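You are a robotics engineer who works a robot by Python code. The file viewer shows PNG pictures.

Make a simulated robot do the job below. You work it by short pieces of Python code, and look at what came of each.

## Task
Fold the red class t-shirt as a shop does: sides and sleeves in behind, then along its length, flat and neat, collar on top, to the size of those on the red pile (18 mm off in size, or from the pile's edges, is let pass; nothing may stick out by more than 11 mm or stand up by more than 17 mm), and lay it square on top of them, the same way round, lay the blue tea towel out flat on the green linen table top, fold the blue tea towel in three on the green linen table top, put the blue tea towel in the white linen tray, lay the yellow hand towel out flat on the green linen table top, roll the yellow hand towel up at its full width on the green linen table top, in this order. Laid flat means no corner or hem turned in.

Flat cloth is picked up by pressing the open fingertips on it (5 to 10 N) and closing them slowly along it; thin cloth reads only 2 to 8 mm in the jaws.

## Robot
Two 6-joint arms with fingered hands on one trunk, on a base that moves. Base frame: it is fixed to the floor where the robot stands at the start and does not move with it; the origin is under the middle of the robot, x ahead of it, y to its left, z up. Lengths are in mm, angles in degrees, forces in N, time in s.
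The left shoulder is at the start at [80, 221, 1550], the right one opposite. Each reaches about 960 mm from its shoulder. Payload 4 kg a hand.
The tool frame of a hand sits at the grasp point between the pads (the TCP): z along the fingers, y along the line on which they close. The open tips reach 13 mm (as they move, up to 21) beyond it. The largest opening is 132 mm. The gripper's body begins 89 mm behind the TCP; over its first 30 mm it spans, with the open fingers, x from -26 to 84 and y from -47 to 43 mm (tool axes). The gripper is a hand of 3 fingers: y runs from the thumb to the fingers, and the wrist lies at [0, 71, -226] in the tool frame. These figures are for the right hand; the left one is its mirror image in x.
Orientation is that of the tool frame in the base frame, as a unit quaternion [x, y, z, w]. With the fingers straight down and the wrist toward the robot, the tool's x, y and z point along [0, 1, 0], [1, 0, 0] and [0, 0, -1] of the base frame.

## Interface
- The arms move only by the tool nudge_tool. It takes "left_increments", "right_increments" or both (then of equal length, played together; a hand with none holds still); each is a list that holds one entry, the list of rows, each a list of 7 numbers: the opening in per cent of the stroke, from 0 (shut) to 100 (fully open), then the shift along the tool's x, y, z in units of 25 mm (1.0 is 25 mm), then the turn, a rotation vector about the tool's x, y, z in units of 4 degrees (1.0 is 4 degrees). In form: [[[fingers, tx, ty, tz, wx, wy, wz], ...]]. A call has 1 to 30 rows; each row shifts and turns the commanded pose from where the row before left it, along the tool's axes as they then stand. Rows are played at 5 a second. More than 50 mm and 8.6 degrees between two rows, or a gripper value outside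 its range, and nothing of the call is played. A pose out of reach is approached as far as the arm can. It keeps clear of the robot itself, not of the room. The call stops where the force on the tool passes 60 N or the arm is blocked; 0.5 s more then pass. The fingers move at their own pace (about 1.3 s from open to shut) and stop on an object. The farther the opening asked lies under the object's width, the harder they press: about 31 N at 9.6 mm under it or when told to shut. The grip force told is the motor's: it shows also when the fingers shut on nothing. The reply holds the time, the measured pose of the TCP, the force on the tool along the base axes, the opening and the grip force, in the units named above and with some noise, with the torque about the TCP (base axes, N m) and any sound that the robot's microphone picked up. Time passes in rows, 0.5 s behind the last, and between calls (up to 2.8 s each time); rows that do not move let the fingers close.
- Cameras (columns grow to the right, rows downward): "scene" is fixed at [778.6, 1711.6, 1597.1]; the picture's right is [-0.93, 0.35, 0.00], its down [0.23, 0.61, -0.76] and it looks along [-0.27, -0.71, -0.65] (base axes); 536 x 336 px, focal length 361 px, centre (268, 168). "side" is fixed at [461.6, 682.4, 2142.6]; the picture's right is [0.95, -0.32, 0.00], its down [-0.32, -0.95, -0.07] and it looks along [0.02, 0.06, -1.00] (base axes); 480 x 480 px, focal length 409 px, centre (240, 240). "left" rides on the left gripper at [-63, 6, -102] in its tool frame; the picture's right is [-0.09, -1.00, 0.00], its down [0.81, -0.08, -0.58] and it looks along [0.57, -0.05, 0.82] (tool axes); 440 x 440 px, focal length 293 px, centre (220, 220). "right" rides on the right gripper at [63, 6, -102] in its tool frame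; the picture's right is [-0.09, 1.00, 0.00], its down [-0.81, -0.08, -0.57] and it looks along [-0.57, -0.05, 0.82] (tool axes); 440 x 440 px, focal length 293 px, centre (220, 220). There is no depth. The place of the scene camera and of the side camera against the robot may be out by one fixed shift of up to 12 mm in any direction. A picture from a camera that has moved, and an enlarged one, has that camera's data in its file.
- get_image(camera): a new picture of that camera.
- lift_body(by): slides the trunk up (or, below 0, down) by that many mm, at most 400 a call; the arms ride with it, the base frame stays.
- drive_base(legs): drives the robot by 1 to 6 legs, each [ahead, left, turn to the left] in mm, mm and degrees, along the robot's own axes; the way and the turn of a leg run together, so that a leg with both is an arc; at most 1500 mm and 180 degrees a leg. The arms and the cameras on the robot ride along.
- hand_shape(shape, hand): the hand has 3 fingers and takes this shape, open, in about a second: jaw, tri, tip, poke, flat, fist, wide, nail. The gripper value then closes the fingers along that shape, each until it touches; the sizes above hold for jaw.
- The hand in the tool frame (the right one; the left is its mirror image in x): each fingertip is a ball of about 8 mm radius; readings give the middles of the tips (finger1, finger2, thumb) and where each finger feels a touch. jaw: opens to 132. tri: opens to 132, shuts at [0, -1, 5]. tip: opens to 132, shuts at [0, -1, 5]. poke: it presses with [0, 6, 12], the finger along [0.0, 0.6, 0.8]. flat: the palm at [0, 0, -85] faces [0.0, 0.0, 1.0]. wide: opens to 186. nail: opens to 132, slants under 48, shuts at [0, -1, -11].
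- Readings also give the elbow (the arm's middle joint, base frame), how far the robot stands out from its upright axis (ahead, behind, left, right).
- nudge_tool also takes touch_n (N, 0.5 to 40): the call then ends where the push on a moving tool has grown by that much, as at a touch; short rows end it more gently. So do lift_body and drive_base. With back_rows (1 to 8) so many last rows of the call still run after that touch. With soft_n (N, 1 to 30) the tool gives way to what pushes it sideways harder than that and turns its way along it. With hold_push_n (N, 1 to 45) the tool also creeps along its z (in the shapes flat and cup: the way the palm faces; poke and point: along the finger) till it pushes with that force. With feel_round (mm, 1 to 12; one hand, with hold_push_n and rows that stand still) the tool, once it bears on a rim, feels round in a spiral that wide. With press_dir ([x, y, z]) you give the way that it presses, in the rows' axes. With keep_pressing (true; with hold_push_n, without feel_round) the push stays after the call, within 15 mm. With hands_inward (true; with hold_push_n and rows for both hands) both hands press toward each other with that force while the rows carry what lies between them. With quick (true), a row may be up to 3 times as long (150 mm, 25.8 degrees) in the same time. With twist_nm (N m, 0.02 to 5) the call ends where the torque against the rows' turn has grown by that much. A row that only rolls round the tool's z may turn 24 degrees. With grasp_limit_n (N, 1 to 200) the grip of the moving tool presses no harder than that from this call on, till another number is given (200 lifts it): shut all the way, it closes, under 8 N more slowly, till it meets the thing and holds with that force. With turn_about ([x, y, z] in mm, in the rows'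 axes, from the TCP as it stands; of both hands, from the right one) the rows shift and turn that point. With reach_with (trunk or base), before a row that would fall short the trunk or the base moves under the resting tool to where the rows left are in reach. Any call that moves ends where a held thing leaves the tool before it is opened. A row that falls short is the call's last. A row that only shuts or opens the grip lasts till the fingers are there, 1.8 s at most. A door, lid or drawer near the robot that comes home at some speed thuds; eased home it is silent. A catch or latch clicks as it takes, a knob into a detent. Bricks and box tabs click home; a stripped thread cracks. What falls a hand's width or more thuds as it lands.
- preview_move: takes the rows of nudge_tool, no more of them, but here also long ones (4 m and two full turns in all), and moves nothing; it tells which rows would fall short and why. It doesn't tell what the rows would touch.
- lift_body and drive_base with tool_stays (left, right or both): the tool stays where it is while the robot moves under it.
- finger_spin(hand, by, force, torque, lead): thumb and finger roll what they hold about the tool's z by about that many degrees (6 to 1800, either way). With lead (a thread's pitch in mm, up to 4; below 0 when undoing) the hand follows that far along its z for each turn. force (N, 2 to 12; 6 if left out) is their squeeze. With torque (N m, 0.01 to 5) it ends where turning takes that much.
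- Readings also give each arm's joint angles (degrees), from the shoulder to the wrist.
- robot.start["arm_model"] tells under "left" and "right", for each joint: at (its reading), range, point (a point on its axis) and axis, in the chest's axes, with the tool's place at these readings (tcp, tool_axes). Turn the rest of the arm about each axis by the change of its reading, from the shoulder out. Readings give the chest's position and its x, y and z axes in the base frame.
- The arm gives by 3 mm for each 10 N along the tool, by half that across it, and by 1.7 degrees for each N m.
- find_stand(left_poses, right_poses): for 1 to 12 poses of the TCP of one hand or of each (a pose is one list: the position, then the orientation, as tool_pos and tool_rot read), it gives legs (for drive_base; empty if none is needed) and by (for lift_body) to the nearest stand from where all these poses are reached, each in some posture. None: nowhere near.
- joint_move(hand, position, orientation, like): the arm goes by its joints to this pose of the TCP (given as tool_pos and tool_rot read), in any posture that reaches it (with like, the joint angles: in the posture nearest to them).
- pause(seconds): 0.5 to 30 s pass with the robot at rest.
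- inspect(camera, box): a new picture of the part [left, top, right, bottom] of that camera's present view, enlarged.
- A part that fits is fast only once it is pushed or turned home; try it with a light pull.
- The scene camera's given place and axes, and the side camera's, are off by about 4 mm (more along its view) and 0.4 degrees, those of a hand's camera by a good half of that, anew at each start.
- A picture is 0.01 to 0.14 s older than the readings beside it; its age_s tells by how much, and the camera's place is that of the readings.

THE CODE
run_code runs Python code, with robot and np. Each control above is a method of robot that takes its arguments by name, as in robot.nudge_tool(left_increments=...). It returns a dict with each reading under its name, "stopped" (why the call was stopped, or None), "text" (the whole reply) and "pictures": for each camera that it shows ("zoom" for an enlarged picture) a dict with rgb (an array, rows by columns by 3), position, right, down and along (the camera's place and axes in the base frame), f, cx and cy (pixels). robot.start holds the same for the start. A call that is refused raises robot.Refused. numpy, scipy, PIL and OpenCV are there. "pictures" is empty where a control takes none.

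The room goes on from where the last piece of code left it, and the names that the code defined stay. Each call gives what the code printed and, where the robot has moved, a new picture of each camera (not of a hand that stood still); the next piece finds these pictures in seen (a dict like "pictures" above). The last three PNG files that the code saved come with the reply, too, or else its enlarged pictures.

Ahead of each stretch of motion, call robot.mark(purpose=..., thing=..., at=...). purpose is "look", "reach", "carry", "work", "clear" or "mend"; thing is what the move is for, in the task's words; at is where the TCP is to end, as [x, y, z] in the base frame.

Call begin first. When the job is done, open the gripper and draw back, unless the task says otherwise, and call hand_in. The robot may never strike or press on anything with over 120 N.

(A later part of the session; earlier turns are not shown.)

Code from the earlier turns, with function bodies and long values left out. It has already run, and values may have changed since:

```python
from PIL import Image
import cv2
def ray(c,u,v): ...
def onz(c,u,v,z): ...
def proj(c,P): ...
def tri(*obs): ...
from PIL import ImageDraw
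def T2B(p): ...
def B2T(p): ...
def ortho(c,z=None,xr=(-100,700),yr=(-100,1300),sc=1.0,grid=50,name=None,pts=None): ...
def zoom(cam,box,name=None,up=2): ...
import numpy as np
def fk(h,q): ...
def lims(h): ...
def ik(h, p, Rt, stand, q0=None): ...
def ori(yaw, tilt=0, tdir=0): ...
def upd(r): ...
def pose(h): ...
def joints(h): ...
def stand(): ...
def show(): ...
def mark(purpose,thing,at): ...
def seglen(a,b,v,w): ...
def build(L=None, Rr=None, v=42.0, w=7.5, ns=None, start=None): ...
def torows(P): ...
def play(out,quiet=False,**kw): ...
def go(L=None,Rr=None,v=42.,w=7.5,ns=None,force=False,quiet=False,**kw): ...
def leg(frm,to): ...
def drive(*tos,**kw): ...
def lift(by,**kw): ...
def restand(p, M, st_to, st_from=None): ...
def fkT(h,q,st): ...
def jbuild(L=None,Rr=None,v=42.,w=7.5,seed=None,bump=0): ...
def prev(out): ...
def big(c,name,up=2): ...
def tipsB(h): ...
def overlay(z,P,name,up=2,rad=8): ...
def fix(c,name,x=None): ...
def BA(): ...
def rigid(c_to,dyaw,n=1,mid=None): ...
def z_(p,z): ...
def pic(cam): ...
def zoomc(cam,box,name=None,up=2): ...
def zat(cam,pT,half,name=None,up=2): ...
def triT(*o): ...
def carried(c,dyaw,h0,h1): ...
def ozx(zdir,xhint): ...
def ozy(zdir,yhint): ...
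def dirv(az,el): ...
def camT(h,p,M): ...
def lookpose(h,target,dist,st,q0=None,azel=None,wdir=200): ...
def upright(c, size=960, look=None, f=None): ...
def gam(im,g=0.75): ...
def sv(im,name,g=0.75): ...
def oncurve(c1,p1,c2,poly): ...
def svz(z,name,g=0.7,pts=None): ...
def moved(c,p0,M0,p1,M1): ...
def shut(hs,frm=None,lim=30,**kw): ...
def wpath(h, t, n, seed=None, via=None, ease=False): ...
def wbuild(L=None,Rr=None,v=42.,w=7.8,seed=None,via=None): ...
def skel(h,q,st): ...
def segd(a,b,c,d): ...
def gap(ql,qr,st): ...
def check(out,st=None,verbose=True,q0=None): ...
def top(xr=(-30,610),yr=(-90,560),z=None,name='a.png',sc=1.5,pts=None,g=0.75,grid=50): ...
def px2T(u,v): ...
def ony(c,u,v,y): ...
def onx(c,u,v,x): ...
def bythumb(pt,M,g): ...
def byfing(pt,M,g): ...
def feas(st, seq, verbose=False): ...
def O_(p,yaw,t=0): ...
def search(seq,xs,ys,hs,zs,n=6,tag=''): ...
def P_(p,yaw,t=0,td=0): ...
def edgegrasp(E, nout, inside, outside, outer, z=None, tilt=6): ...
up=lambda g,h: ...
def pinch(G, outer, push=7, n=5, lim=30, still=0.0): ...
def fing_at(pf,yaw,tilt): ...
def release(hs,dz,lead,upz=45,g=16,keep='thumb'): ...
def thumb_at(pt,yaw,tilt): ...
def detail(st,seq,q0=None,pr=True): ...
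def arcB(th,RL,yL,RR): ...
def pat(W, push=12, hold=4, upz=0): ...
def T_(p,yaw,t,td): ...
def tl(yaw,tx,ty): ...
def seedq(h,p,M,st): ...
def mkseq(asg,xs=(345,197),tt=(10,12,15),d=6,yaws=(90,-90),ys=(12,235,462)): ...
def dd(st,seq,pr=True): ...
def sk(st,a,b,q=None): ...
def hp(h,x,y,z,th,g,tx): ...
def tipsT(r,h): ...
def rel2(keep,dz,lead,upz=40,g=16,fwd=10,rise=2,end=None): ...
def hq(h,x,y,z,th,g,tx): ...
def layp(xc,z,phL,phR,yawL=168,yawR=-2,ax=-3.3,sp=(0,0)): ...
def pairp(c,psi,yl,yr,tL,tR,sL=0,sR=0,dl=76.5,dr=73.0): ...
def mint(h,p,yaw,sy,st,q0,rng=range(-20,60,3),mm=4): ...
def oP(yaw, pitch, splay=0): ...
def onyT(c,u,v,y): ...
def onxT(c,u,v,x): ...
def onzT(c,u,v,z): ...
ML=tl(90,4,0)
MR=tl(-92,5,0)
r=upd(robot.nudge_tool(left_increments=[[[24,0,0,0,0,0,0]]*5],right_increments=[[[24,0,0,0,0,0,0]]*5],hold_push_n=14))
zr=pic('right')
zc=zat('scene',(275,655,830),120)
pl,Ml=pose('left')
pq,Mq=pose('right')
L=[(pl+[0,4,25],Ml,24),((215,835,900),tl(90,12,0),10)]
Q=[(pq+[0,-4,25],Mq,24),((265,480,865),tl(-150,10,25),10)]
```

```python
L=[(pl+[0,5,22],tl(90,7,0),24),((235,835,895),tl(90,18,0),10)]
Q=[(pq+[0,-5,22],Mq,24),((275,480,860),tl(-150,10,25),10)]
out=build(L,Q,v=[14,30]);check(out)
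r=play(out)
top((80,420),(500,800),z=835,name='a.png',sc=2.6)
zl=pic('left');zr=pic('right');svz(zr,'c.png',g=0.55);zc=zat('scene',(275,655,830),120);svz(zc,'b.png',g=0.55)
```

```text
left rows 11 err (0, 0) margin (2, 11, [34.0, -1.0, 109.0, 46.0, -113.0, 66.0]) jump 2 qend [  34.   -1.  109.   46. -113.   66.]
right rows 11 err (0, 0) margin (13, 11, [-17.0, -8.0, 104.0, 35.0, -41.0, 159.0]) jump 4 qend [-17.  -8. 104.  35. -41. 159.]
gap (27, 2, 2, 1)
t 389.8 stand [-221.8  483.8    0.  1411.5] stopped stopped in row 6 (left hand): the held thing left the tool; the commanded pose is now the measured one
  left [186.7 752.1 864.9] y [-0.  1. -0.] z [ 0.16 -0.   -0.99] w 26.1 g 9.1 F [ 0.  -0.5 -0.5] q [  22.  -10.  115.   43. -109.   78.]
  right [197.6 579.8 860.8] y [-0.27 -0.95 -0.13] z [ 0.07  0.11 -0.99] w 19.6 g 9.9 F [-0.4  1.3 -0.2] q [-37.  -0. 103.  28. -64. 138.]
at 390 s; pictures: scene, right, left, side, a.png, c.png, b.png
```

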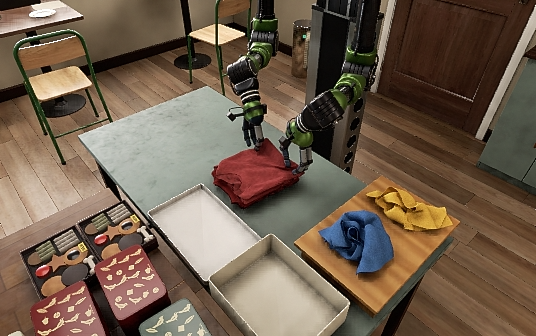

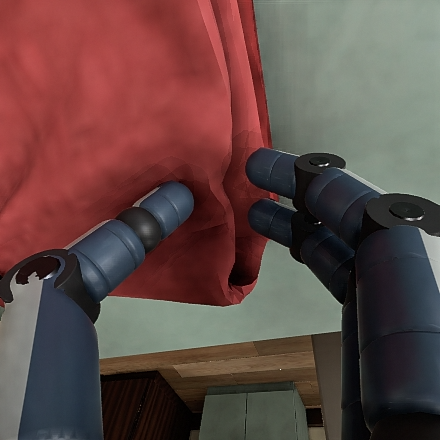

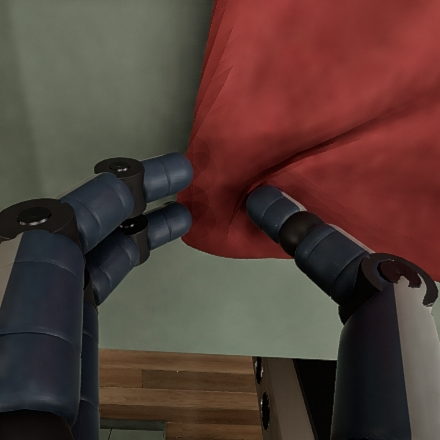

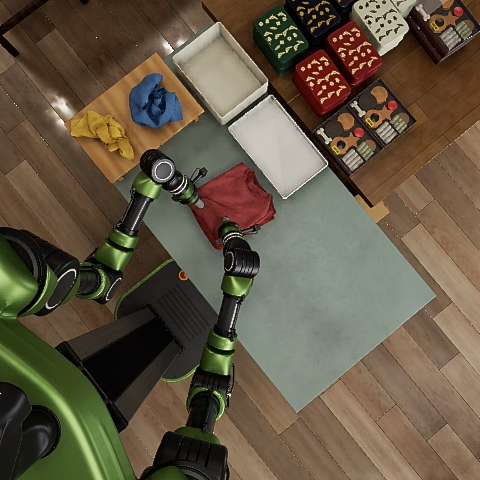

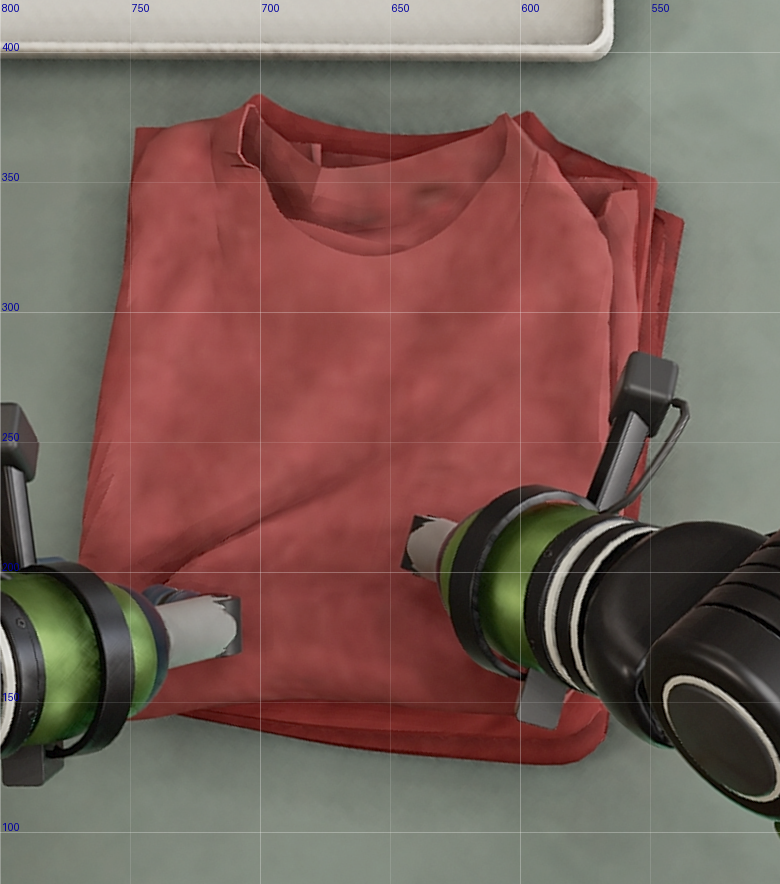

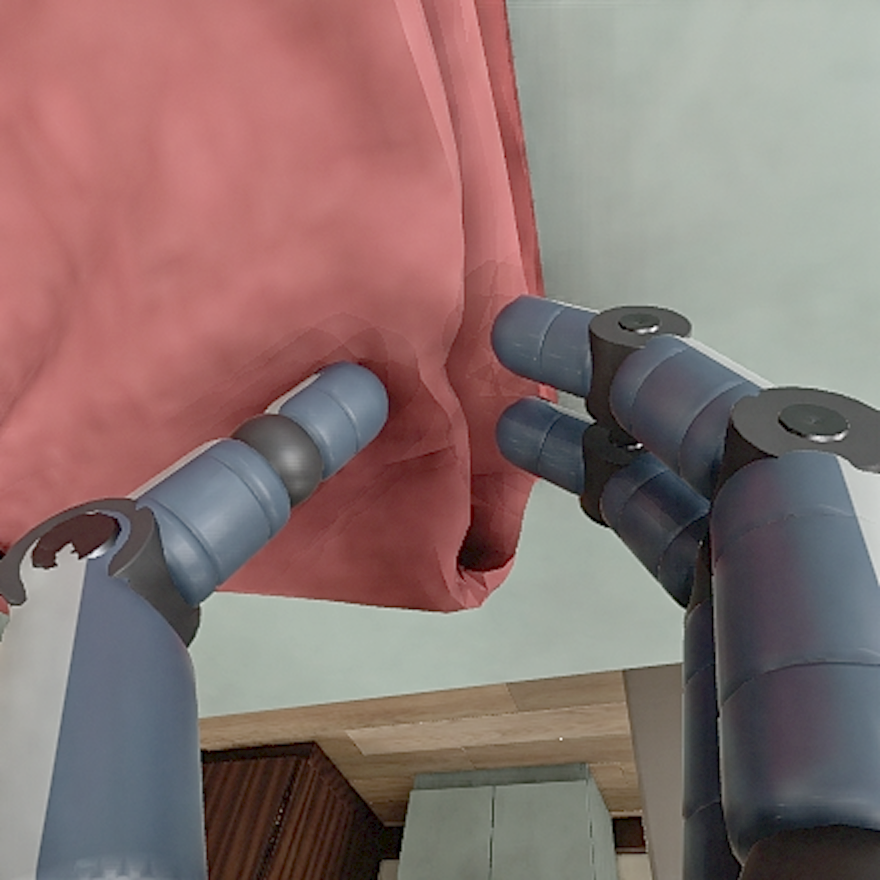

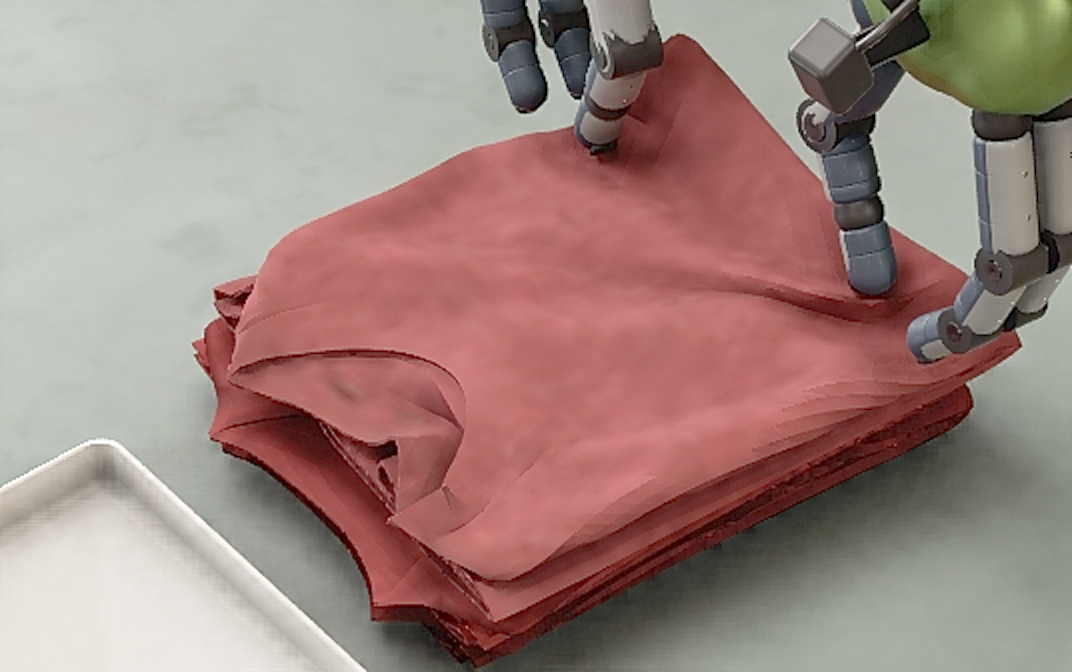

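```python
pl,Ml=pose('left');pq,Mq=pose('right')
L=[(pl+[-3,-3,32],tl(90,14,0),20),((235,835,905),tl(90,20,0),10)]
Q=[(pq+[-3,3,34],Mq,16),((262,505,895),tl(-140,10,20),10),((275,475,862),tl(-150,10,27),10)]
L.append(L[-1])
r=go(L,Q,v=[14,30,20])
top((80,420),(500,800),z=835,name='a.png',sc=2.6)
zl=pic('left');zr=pic('right');svz(zr,'c.png',g=0.55);zc=zat('scene',(275,655,830),120);svz(zc,'b.png',g=0.55)
```

```text
t 393.1 stand [-221.8  483.8    0.  1411.5] stopped None
  left [233.5 833.6 905.7] y [ 0.  1. -0.] z [ 0.35 -0.   -0.94] w 12.9 g 0.1 F [ 0.3 -0.2  0.3] q [  34.   -2.  113.   47. -112.   67.]
  right [275.7 476.2 860.6] y [-0.83 -0.42 -0.37] z [ 0.16  0.45 -0.88] w 14.5 g 0.0 F [0.4 0.6 0.4] q [-15.  -8. 104.  40. -42. 154.]
at 393 s; pictures: scene, right, left, side, a.png, c.png, b.png
```

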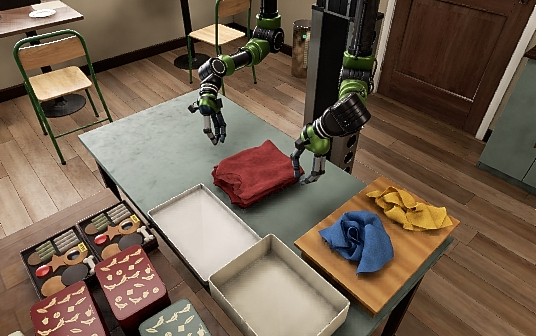

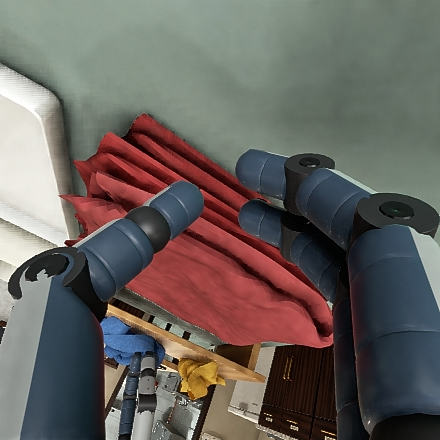

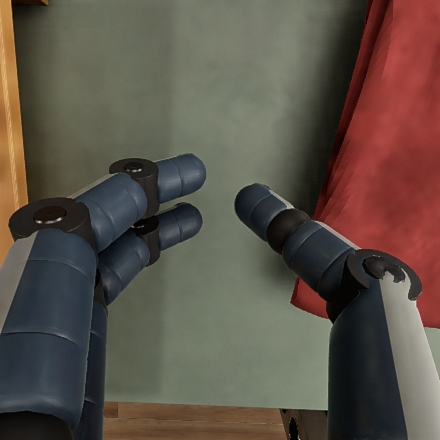

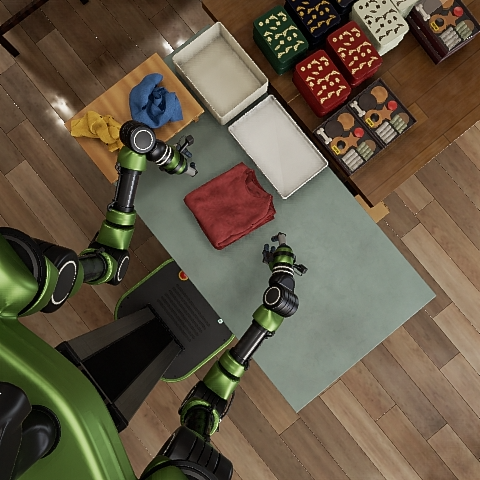

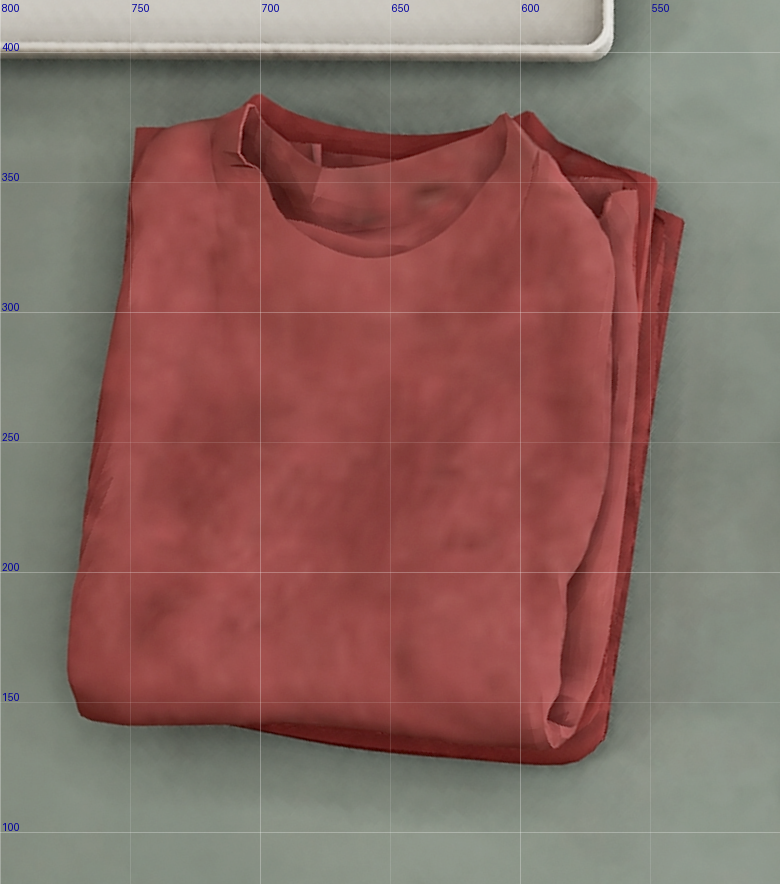

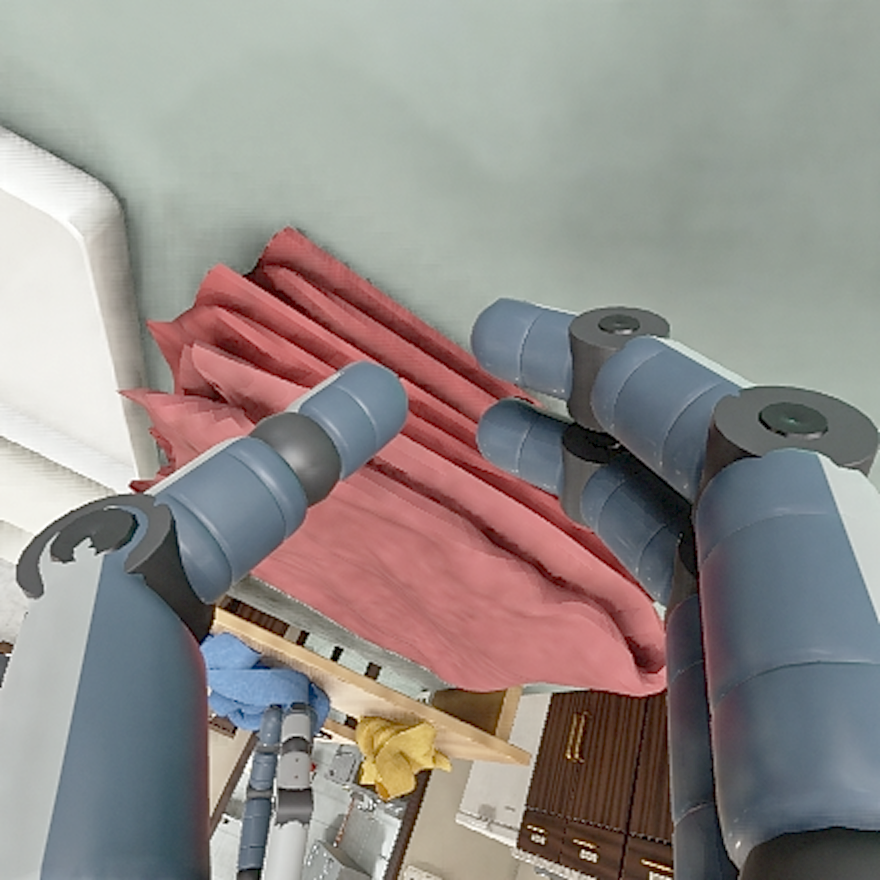

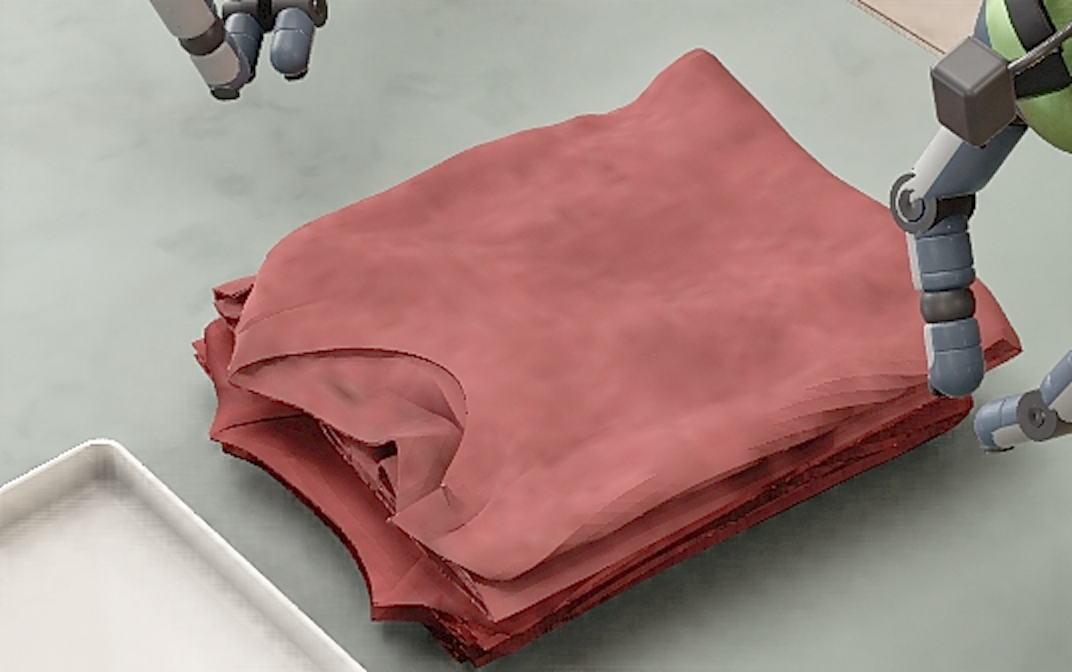

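```python
def prof(c,A,B,zr_=(775,885),sc=3.5,name='a.png',g=0.55):
    A=np.array(A,float);B=np.array(B,float);Ln=np.linalg.norm(B-A);W=int(Ln*sc);H=int((zr_[1]-zr_[0])*sc)
    s,zz=np.meshgrid(np.arange(W)/sc,zr_[1]-np.arange(H)/sc);u=(B-A)/Ln
    P=np.stack([A[0]+u[0]*s,A[1]+u[1]*s,zz],-1).reshape(-1,3)
    o=T2B((0,0,0));Mx=np.array([T2B(e)-o for e in np.eye(3)]).T
    uv=proj(c,P@Mx.T+o).reshape(H,W,2).astype(np.float32)
    im=gam(cv2.remap(c['rgb'],uv[...,0]-.5,uv[...,1]-.5,cv2.INTER_CUBIC),g);I=Image.fromarray(im);d=ImageDraw.Draw(I,'RGBA')
    for z in range(780,zr_[1],10):
        i=(zr_[1]-z)*sc;d.line([(0,i),(W,i)],fill=(255,255,0,70));d.text((2,i-10),str(z),fill=(0,0,200,255))
    k=0 if abs(u[0])>abs(u[1]) else 1
    for t in range(-1000,2000,25):
        j=(t-A[k])/u[k]*sc
        if 0<=j<W: d.line([(j,0),(j,H)],fill=(255,255,0,40));d.text((j+2,2),str(t),fill=(0,0,200,255))
    if name: I.save(name)
    return np.array(I)
a=prof(zr,(110,585),(400,565),name=None);b=prof(zc,(110,590),(400,572),name=None);c_=prof(zc,(110,772),(400,745),name=None)
w=min(a.shape[1],b.shape[1],c_.shape[1]);Image.fromarray(np.vstack([a[:,:w],b[:,:w],c_[:,:w]])).save('a.png')
zs=zat('side',(140,590,850),30);svz(zs,'b.png',g=0.55)
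z2=zoomc('right',[230,250,350,370]);svz(z2,'c.png',g=0.55)
```

```text
at 393 s; pictures: a.png, b.png, c.png
```

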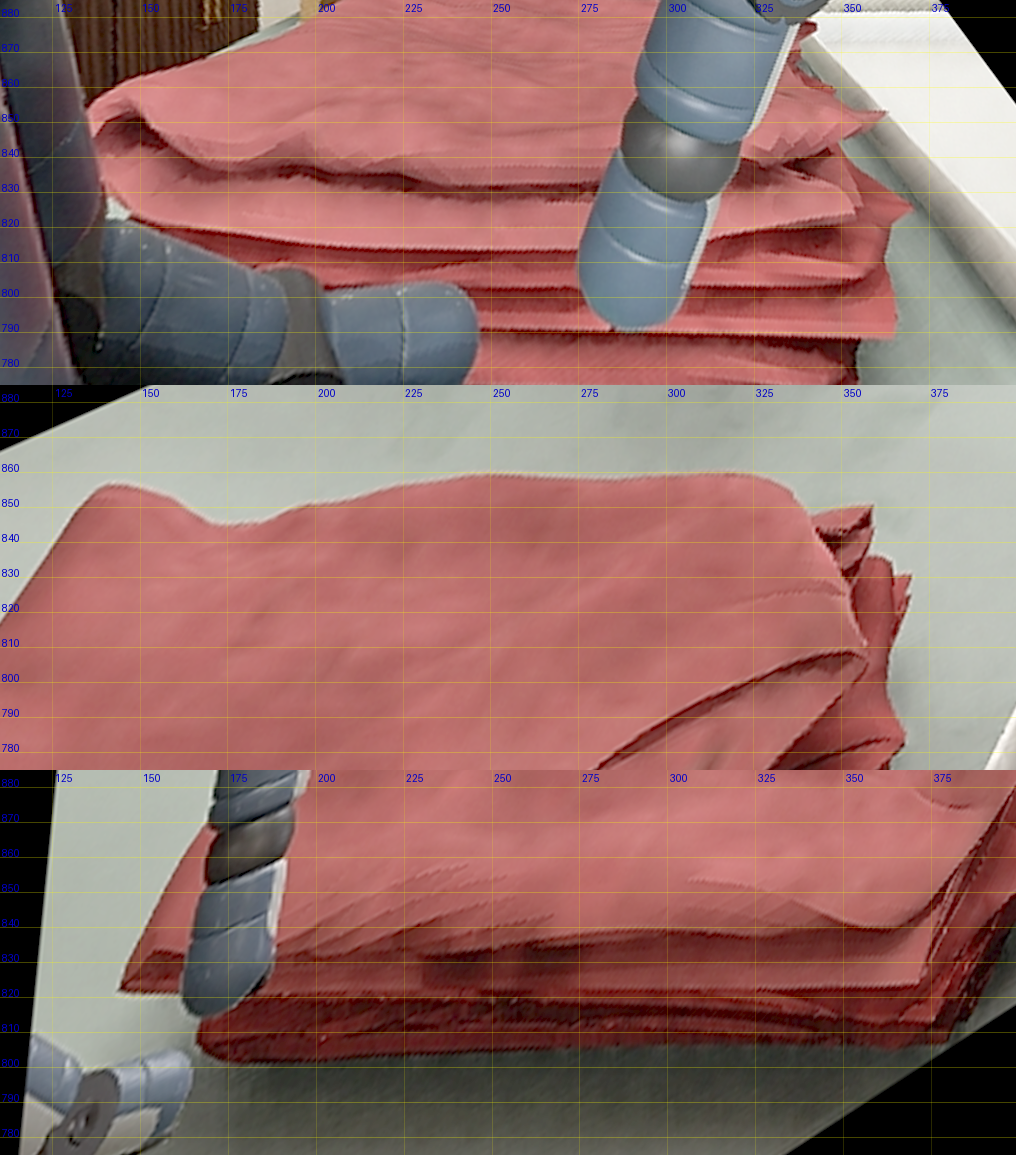

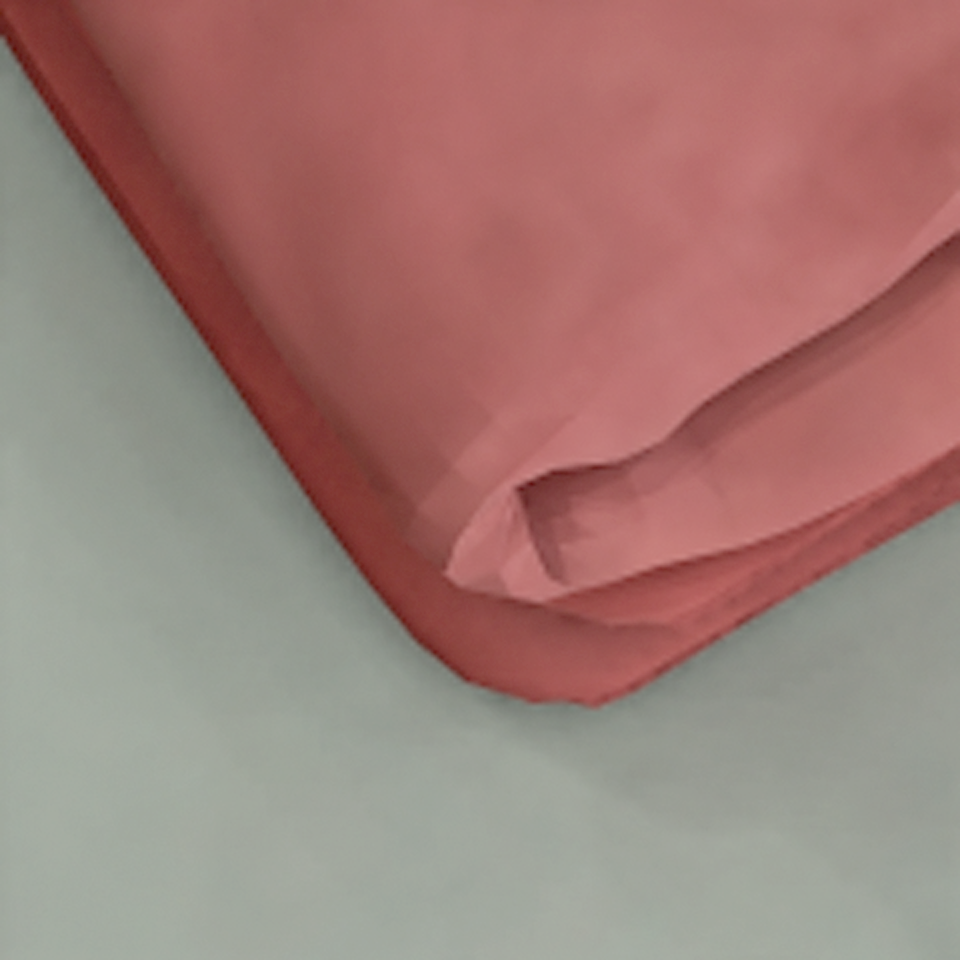

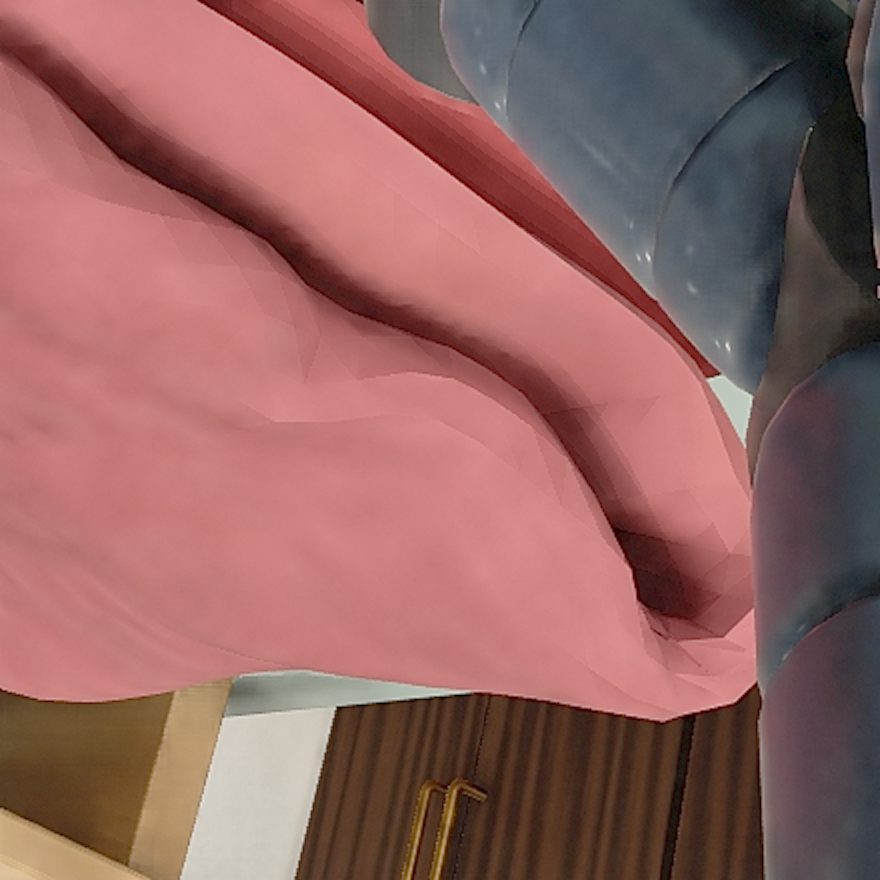

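```python
mark('work','red class t-shirt',(148,604,843))
MR=tl(-93,3,2)
Q=[byfing((190,545,900),tl(-110,6,8),22),byfing((151,594,885),MR,22),byfing((150,595,858),MR,22),byfing((149,594,843),MR,22)]
r=go(None,Q,v=[30,24,14,7],quiet=True)
Q=[byfing((149,594,841),MR,22)]*2+[byfing((147,581,841),MR,22)]*2
r=go(None,Q,ns=[1,3,5,2],hold_push_n=6)
print(tipsT(r,'right'))
p,M=pose('right')
r=go(None,[(p+[0,0,42],M,22)],v=12)
top((80,420),(500,800),z=835,name='a.png',sc=2.6)
zc=zat('scene',(275,655,830),120);svz(zc,'b.png',g=0.55);zr=pic('right');svz(zr,'c.png',g=0.55)
```

```text
t 399.1 stand [-221.8  483.8    0.  1412.8] stopped None
  left [233.3 834.1 905.4] y [-0.  1. -0.] z [ 0.35 -0.   -0.94] w 12.9 g 0.0 F [-0.3  0.9  0.3] q [  34.   -2.  112.   47. -112.   67.]
  right [148.7 604.7 841.5] y [-0.05 -1.   -0.04] z [ 0.05  0.03 -1.  ] w 30.6 g 0.0 F [-0.6  2.9  5.3] q [-44.   0. 101.  28. -68. 133.]
[array([159.4, 581.3, 835.9]), array([136.2, 582.1, 835.4]), array([150. , 628.4, 838.6])]
t 400.6 stand [-221.8  483.8    0.  1411.6] stopped None
  left [233.5 833.8 905.5] y [ 0.  1. -0.] z [ 0.35 -0.   -0.94] w 12.9 g 0.0 F [-1.1 -0.  -0.9] q [  34.   -2.  113.   47. -112.   67.]
  right [148.2 601.6 880.9] y [-0.05 -1.   -0.04] z [ 0.05  0.03 -1.  ] w 30.1 g 0.1 F [ 0.7 -0.2  0.6] q [-44.   0. 107.  27. -74. 136.]
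at 401 s; pictures: scene, right, side, a.png, b.png, c.png
```

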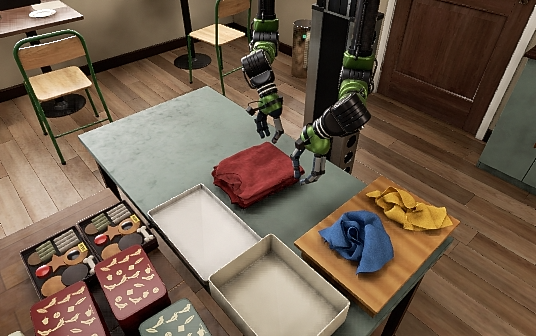

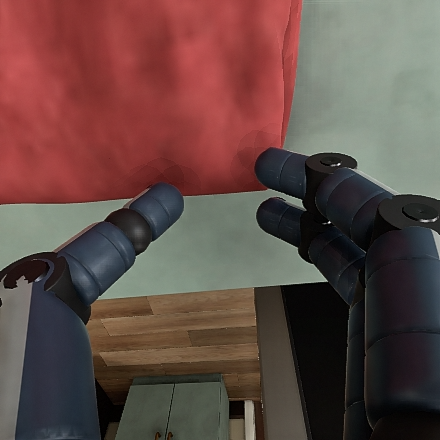

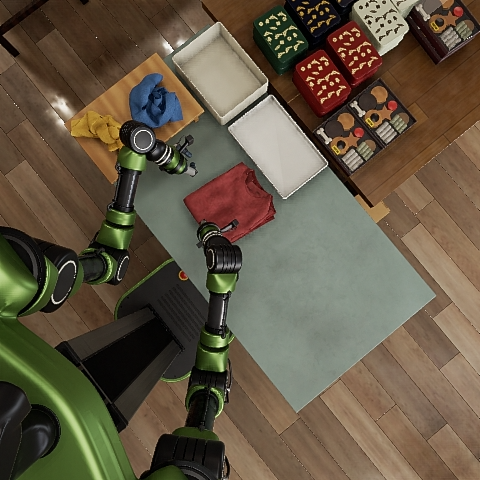

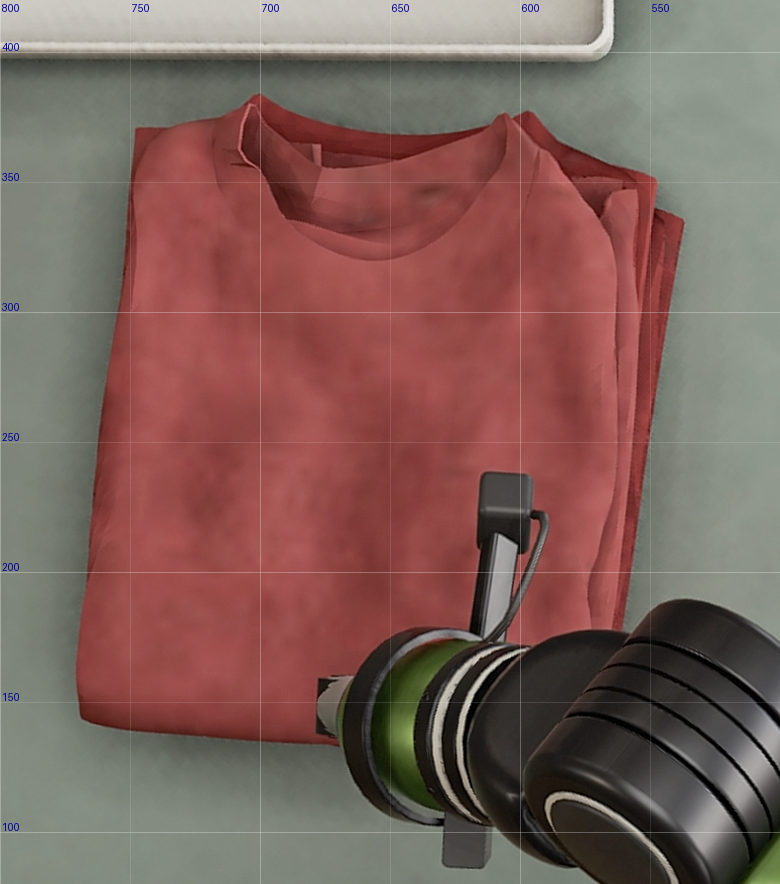

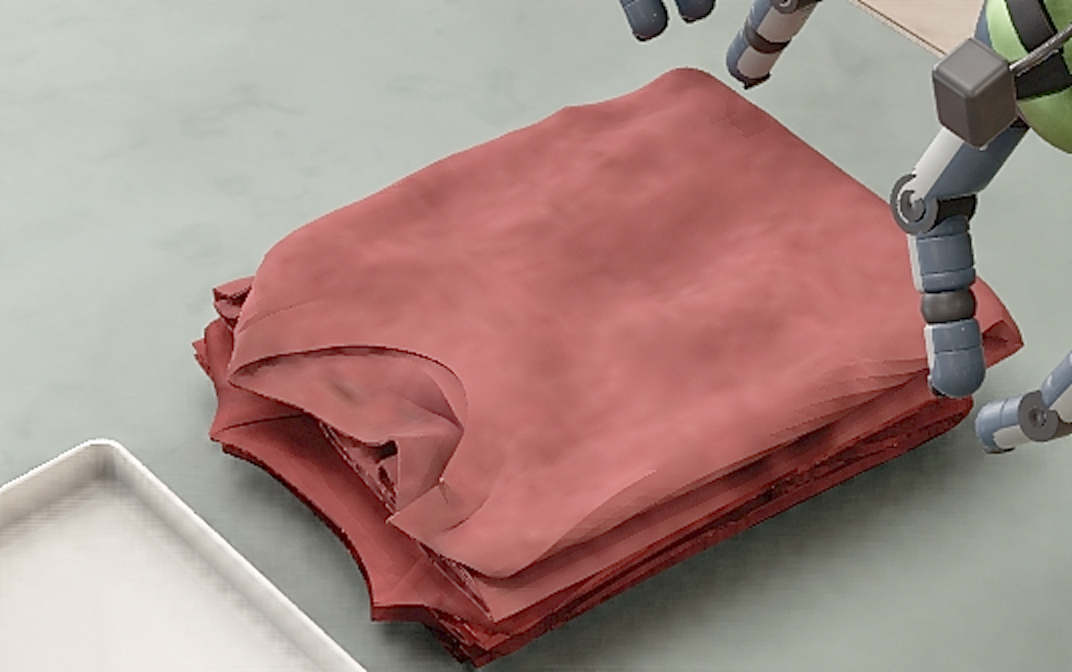

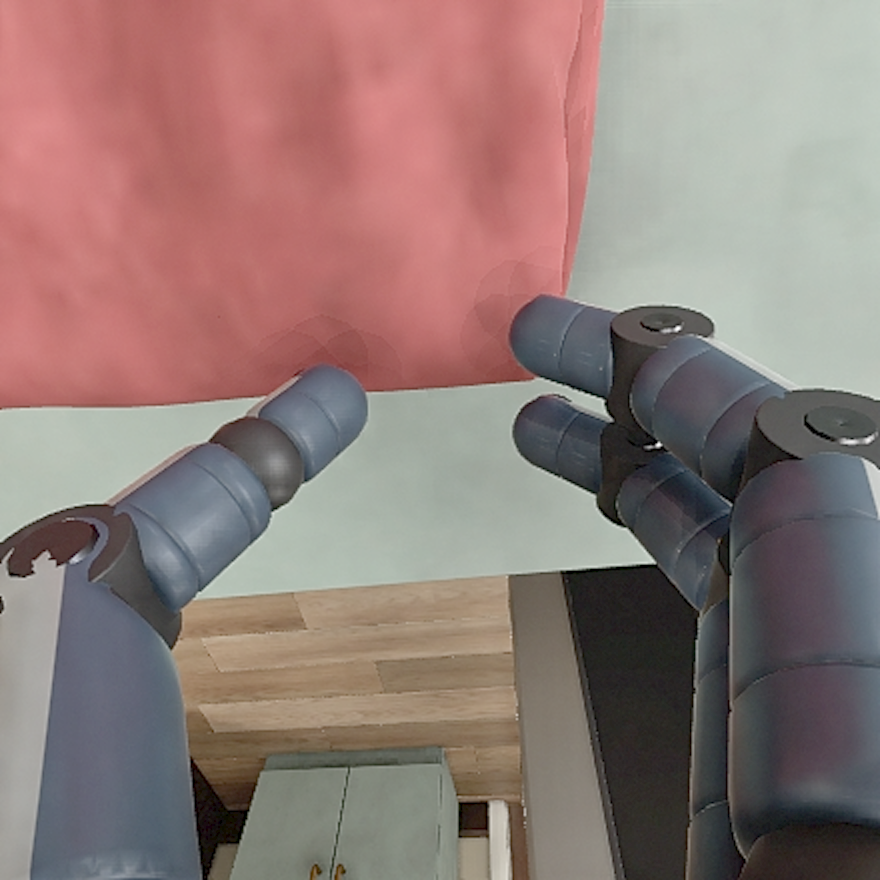

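```python
for (u,v),y in[((275,245),570),((330,210),570),((400,180),570),((450,155),571),((520,128),575),((568,106),577),((620,96),579),((680,69),580),((760,108),640),((850,177),700)]: print('scene sil',onyT(zc,u,v,y))
for u,v in[(760,108),(850,177),(985,285)]: print('U',onxT(zc,u,v,146),onxT(zc,u,v,152))
zl=pic('left')
z2=zat('scene',(360,690,835),45);svz(z2,'a.png',g=0.55);z3=zat('side',(360,690,835),45);svz(z3,'b.png',g=0.55)
```

```text
scene sil [328.2 570.  851.1]
scene sil [303.2 570.  853.8]
scene sil [271.3 570.  850.7]
scene sil [248.5 571.  851.1]
scene sil [218.  575.  850.4]
scene sil [196.  577.  850.8]
scene sil [171.8 579.  844.4]
scene sil [141.8 580.  843. ]
scene sil [154.7 640.  864.7]
scene sil [165.9 700.  873.5]
U [146.  630.7 854.9] [152.  637.1 861.6]
U [146.  680.1 850.9] [152.  686.1 857.7]
U [146.  750.6 843.3] [152.  756.  850.2]
at 401 s; pictures: a.png, b.png
```

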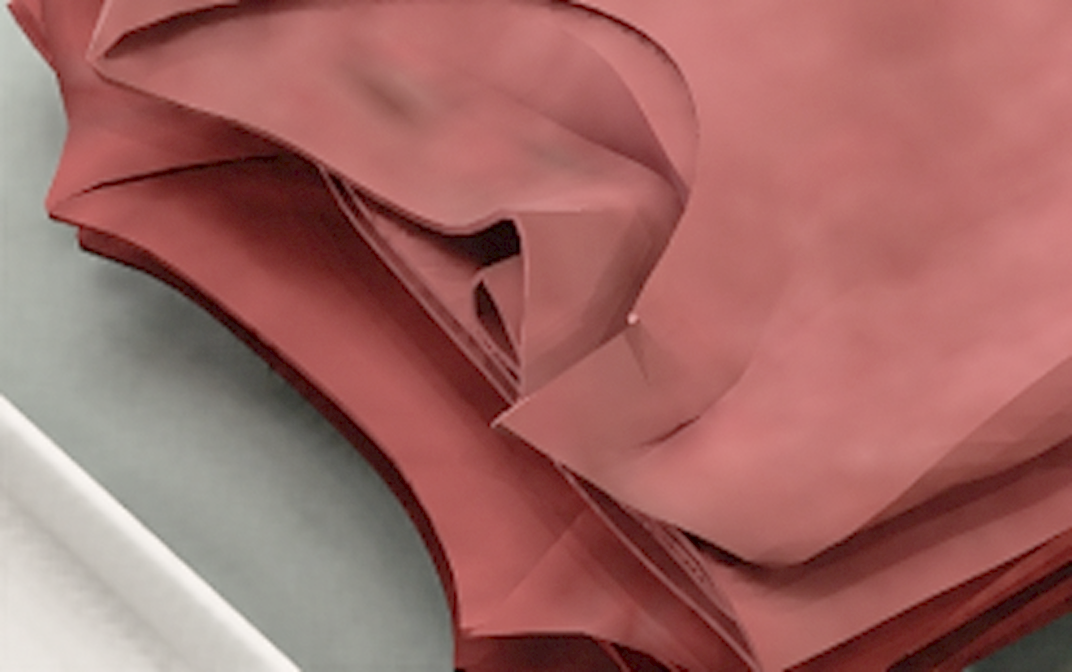

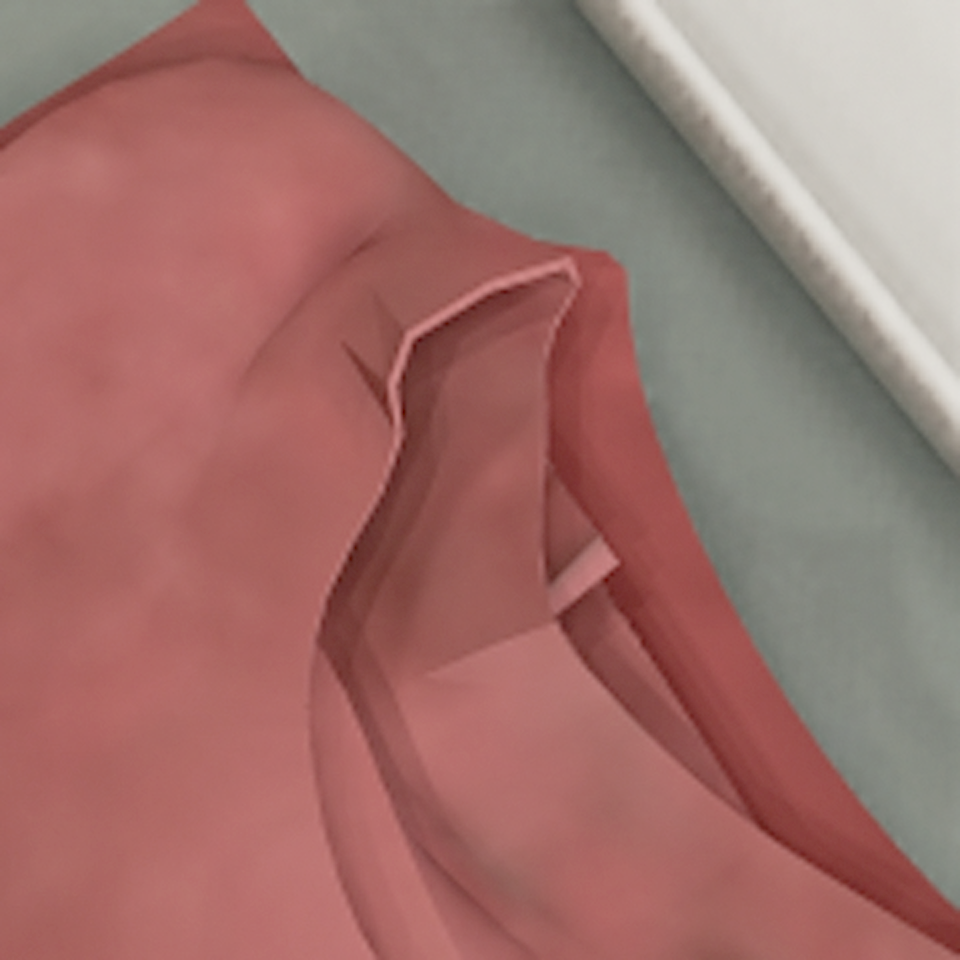

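```python
print('band',triT((z2,633,318),(z3,405,338)),'tent',triT((z2,518,213),(z3,555,618)),'neck',triT((z2,495,424),(z3,575,270)))
o_=T2B((0,0,0));Mx=np.array([T2B(e)-o_ for e in np.eye(3)]).T
def avgzoom(cam,p,half,n=4):
    zz=zat(cam,p,half);acc=zz['rgb'].astype(np.float32)
    for i in range(n-1): acc+=zat(cam,p,half)['rgb']
    zz=dict(zz);zz['rgb']=acc/n;return zz
def rect(c,xr,yr,z,sc):
    X,Y=np.meshgrid(np.arange(xr[1],xr[0],-1/sc),np.arange(yr[1],yr[0],-1/sc),indexing='ij')
    P=np.stack([X,Y,np.full_like(X,z)],-1).reshape(-1,3);uv=proj(c,P@Mx.T+o_).reshape(X.shape+(2,)).astype(np.float32)
    return cv2.remap(c['rgb'].astype(np.float32),uv[...,0]-.5,uv[...,1]-.5,cv2.INTER_LINEAR)
def sweep(c1,c2,xr,yr,zs,sc=1.0,s1=1.2,s2=6,win=11):
    out=[]
    for z in zs:
        A=[np.log(rect(c,xr,yr,z,sc).mean(-1)+5) for c in(c1,c2)]
        A=[cv2.GaussianBlur(a,(0,0),s1*sc)-cv2.GaussianBlur(a,(0,0),s2*sc) for a in A]
        A=[np.clip(a,-.03,.03) for a in A]
        f=lambda a:cv2.GaussianBlur(a,(0,0),win*sc)
        out.append(f(A[0]*A[1])/np.sqrt(f(A[0]**2)*f(A[1]**2)+1e-12))
    out=np.array(out);return np.array(zs)[out.argmax(0)],out.max(0)
ca=avgzoom('side',(255,660,835),150);cb=avgzoom('scene',(255,660,835),125)
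xr_,yr_=(120,390),(545,785)
H,Cn=sweep(ca,cb,xr_,yr_,np.arange(815,872,1.5))
for i in range(10,270,20): print(390-i,' '.join(('%4d'%H[i,j] if Cn[i,j]>.4 else '   .') for j in range(15,240,20)))
print('   ',' '.join('%4d'%(785-j) for j in range(15,240,20)))
```

```text
band (array([359. , 705.6, 851.3]), [0.6, 0.6]) tent (array([354.1, 674.8, 845.6]), [0.1, 0.1]) neck (array([378.7, 701.6, 841.8]), [0.0, 0.0])
380  824  858  858  864  833  830  822  822    .  816    .    .
360  822  861  836  842  840  824  833  833  839  840  842    .
340    .  863  842  842  843  840  834    .  840  845    .    .
320    .  836  843  843  846  845  843  842  845  849  857    .
300  870  836  843  842  843  846  845  845  848  849  855    .
280  869  833  843  842  842  843  846  846  846  845  852    .
260  869  833  845  845  843  842  843  846  845  843  849    .
240  870  833  846  848  845  842  843  848    .    .  849  822
220    .  837  848  849  849  843  846    .    .    .    .  831
200    .  837  849  849  849  846  852    .    .    .    .  830
180  818    .  849  849  849  849    .    .    .    .    .    .
160  870    .    .  849  849    .    .    .    .    .    .    .
140    .    .    .    .  839    .    .    .    .    .    .    .
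     770  750  730  710  690  670  650  630  610  590  570  550
at 401 s; pictures: 542_zoom.png, 543_zoom.png, 544_zoom.png
```

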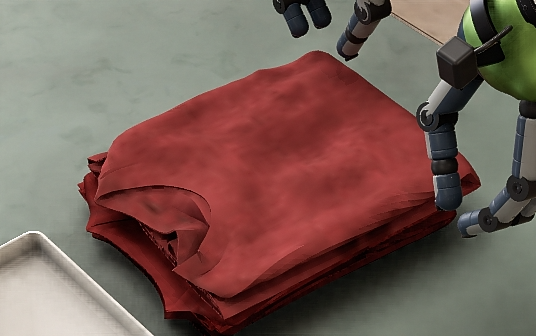

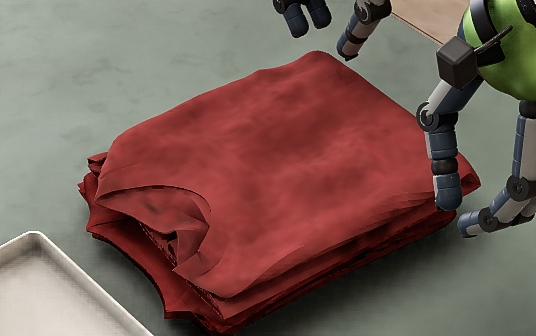

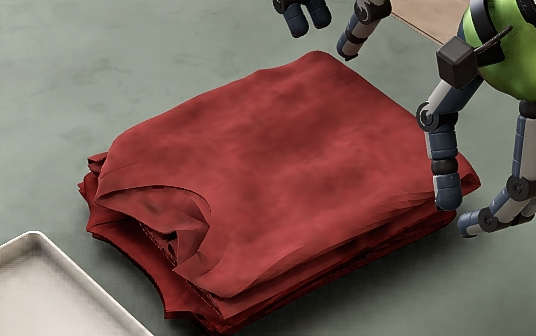

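```python
mark('work','red class t-shirt',(300,585,843))
ML=tl(90,4,-2);MR=tl(-94,4,10)
L=[byfing((335,740,895),ML,9),byfing((356,707,868),ML,9),byfing((357,704,841),ML,9)]
Q=[byfing((280,574,885),MR,10),byfing((302,573,866),MR,10),byfing((303,571,843),MR,10)]
r=go(L,Q,v=[34,18,10],quiet=True)
r=upd(robot.nudge_tool(left_increments=[[[9,0,0,0,0,0,0]]*6],right_increments=[[[10,0,0,0,0,0,0]]*6],hold_push_n=8));show()
print(tipsT(r,'left'),tipsT(r,'right'))
pl,Ml=pose('left');pq,Mq=pose('right')
L=[(pl+[0,0,36],Ml,9),((345,760,900),tl(90,8,0),9),((335,800,905),tl(90,10,0),9),((330,815,905),tl(90,10,0),9)]
Q=[(pq+[0,0,34],Mq,10),byfing((222,576,880),MR,10),byfing((220,576,864),MR,10),byfing((220,575,843),MR,10)]
r=go(L,Q,v=[13,28,16,10],quiet=True)
r=upd(robot.nudge_tool(right_increments=[[[10,0,0,0,0,0,0]]*6],hold_push_n=8));show()
pq,Mq=pose('right')
mark('clear','red class t-shirt',(230,490,900))
r=go(None,[(pq+[0,0,38],Mq,10),((235,490,905),tl(-90,10,0),10)],v=[13,32])
top((80,420),(500,800),z=840,name='a.png',sc=2.6)
ca=avgzoom('side',(255,660,835),150);cb=avgzoom('scene',(255,660,835),125);svz(zat('scene',(275,655,830),120),'b.png',g=0.55)
H,Cn=sweep(ca,cb,xr_,yr_,np.arange(815,872,1.5))
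for i in range(10,270,20): print(390-i,' '.join(('%4d'%H[i,j] if Cn[i,j]>.4 else '   .') for j in range(15,240,20)))
print('   ',' '.join('%4d'%(785-j) for j in range(15,240,20)))
```

```text
t 405.2 stand [-221.8  483.8    0.  1412.7] stopped None
  left [356.7 689.  840.3] y [-0.    1.   -0.03] z [ 0.07 -0.03 -1.  ] w 12.1 g 0.1 F [-2.4  1.   7.5] q [  8.  16.  80.  42. -97.  86.]
  right [306.  588.9 846. ] y [-0.06 -0.98 -0.18] z [ 0.07  0.18 -0.98] w 11.5 g 0.0 F [-0.4 -1.   5.3] q [-27.  15.  81.  44. -69. 113.]
[array([368.6, 702.7, 835.5]), array([345.3, 702.6, 833.8]), array([357.3, 673.1, 837. ])] [array([317.6, 575.6, 838.8]), array([293.1, 576.7, 837.8]), array([306.7, 606. , 843.9])]
t 410.0 stand [-221.8  483.7    0.  1413.1] stopped None
  left [330.9 816.4 902.9] y [ 0.    1.   -0.01] z [ 0.18 -0.01 -0.98] w 13.4 g 0.1 F [ 0.  -0.2  1.1] q [  23.   14.   93.   44. -110.   78.]
  right [219.7 588.7 845.1] y [-0.07 -0.98 -0.18] z [ 0.07  0.17 -0.98] w 13.5 g 0.1 F [-2.1 -1.9  6.8] q [-33.   4.  95.  40. -67. 120.]
t 412.1 stand [-221.8  483.8    0.  1412.8] stopped None
  left [331.2 816.5 902.8] y [ 0.    1.   -0.01] z [ 0.18 -0.01 -0.98] w 13.4 g 0.0 F [ 0.9  0.  -0.1] q [  23.   14.   93.   44. -110.   78.]
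  right [237.8 490.3 900.6] y [-0. -1. -0.] z [ 0.18  0.   -0.98] w 12.6 g 0.1 F [-0.3 -0.2 -0.2] q [-25.   0. 111.  32. -84. 116.]
380  824  857    .    .  834  870  824    .    .  818    .    .
360  822    .  836  840  840    .  833  833  839  843  842    .
340  870  861  840  840  842  840  833    .  840  845    .    .
320    .  836  842  843  845  845  843  843  845  849  855    .
300    .  818  843  843  845  846  845  845  848  848  851    .
280    .    .    .  842  842  843  846  846  845  843  849  821
260    .  834    .    .    .    .    .  846  845  843  849  821
240    .    .    .    .    .    .    .    .  846  843  848    .
220  867    .    .    .    .    .    .  849  848  845  845    .
200  866    .    .    .    .    .    .    .  849  846    .  827
180  816  836    .    .    .    .    .    .    .  846  846  827
160    .  864    .    .    .    .    .    .    .    .  828  827
140    .    .  834    .    .    .  825  825    .    .    .    .
     770  750  730  710  690  670  650  630  610  590  570  550
at 412 s; pictures: scene, right, left, side, a.png, b.png
```

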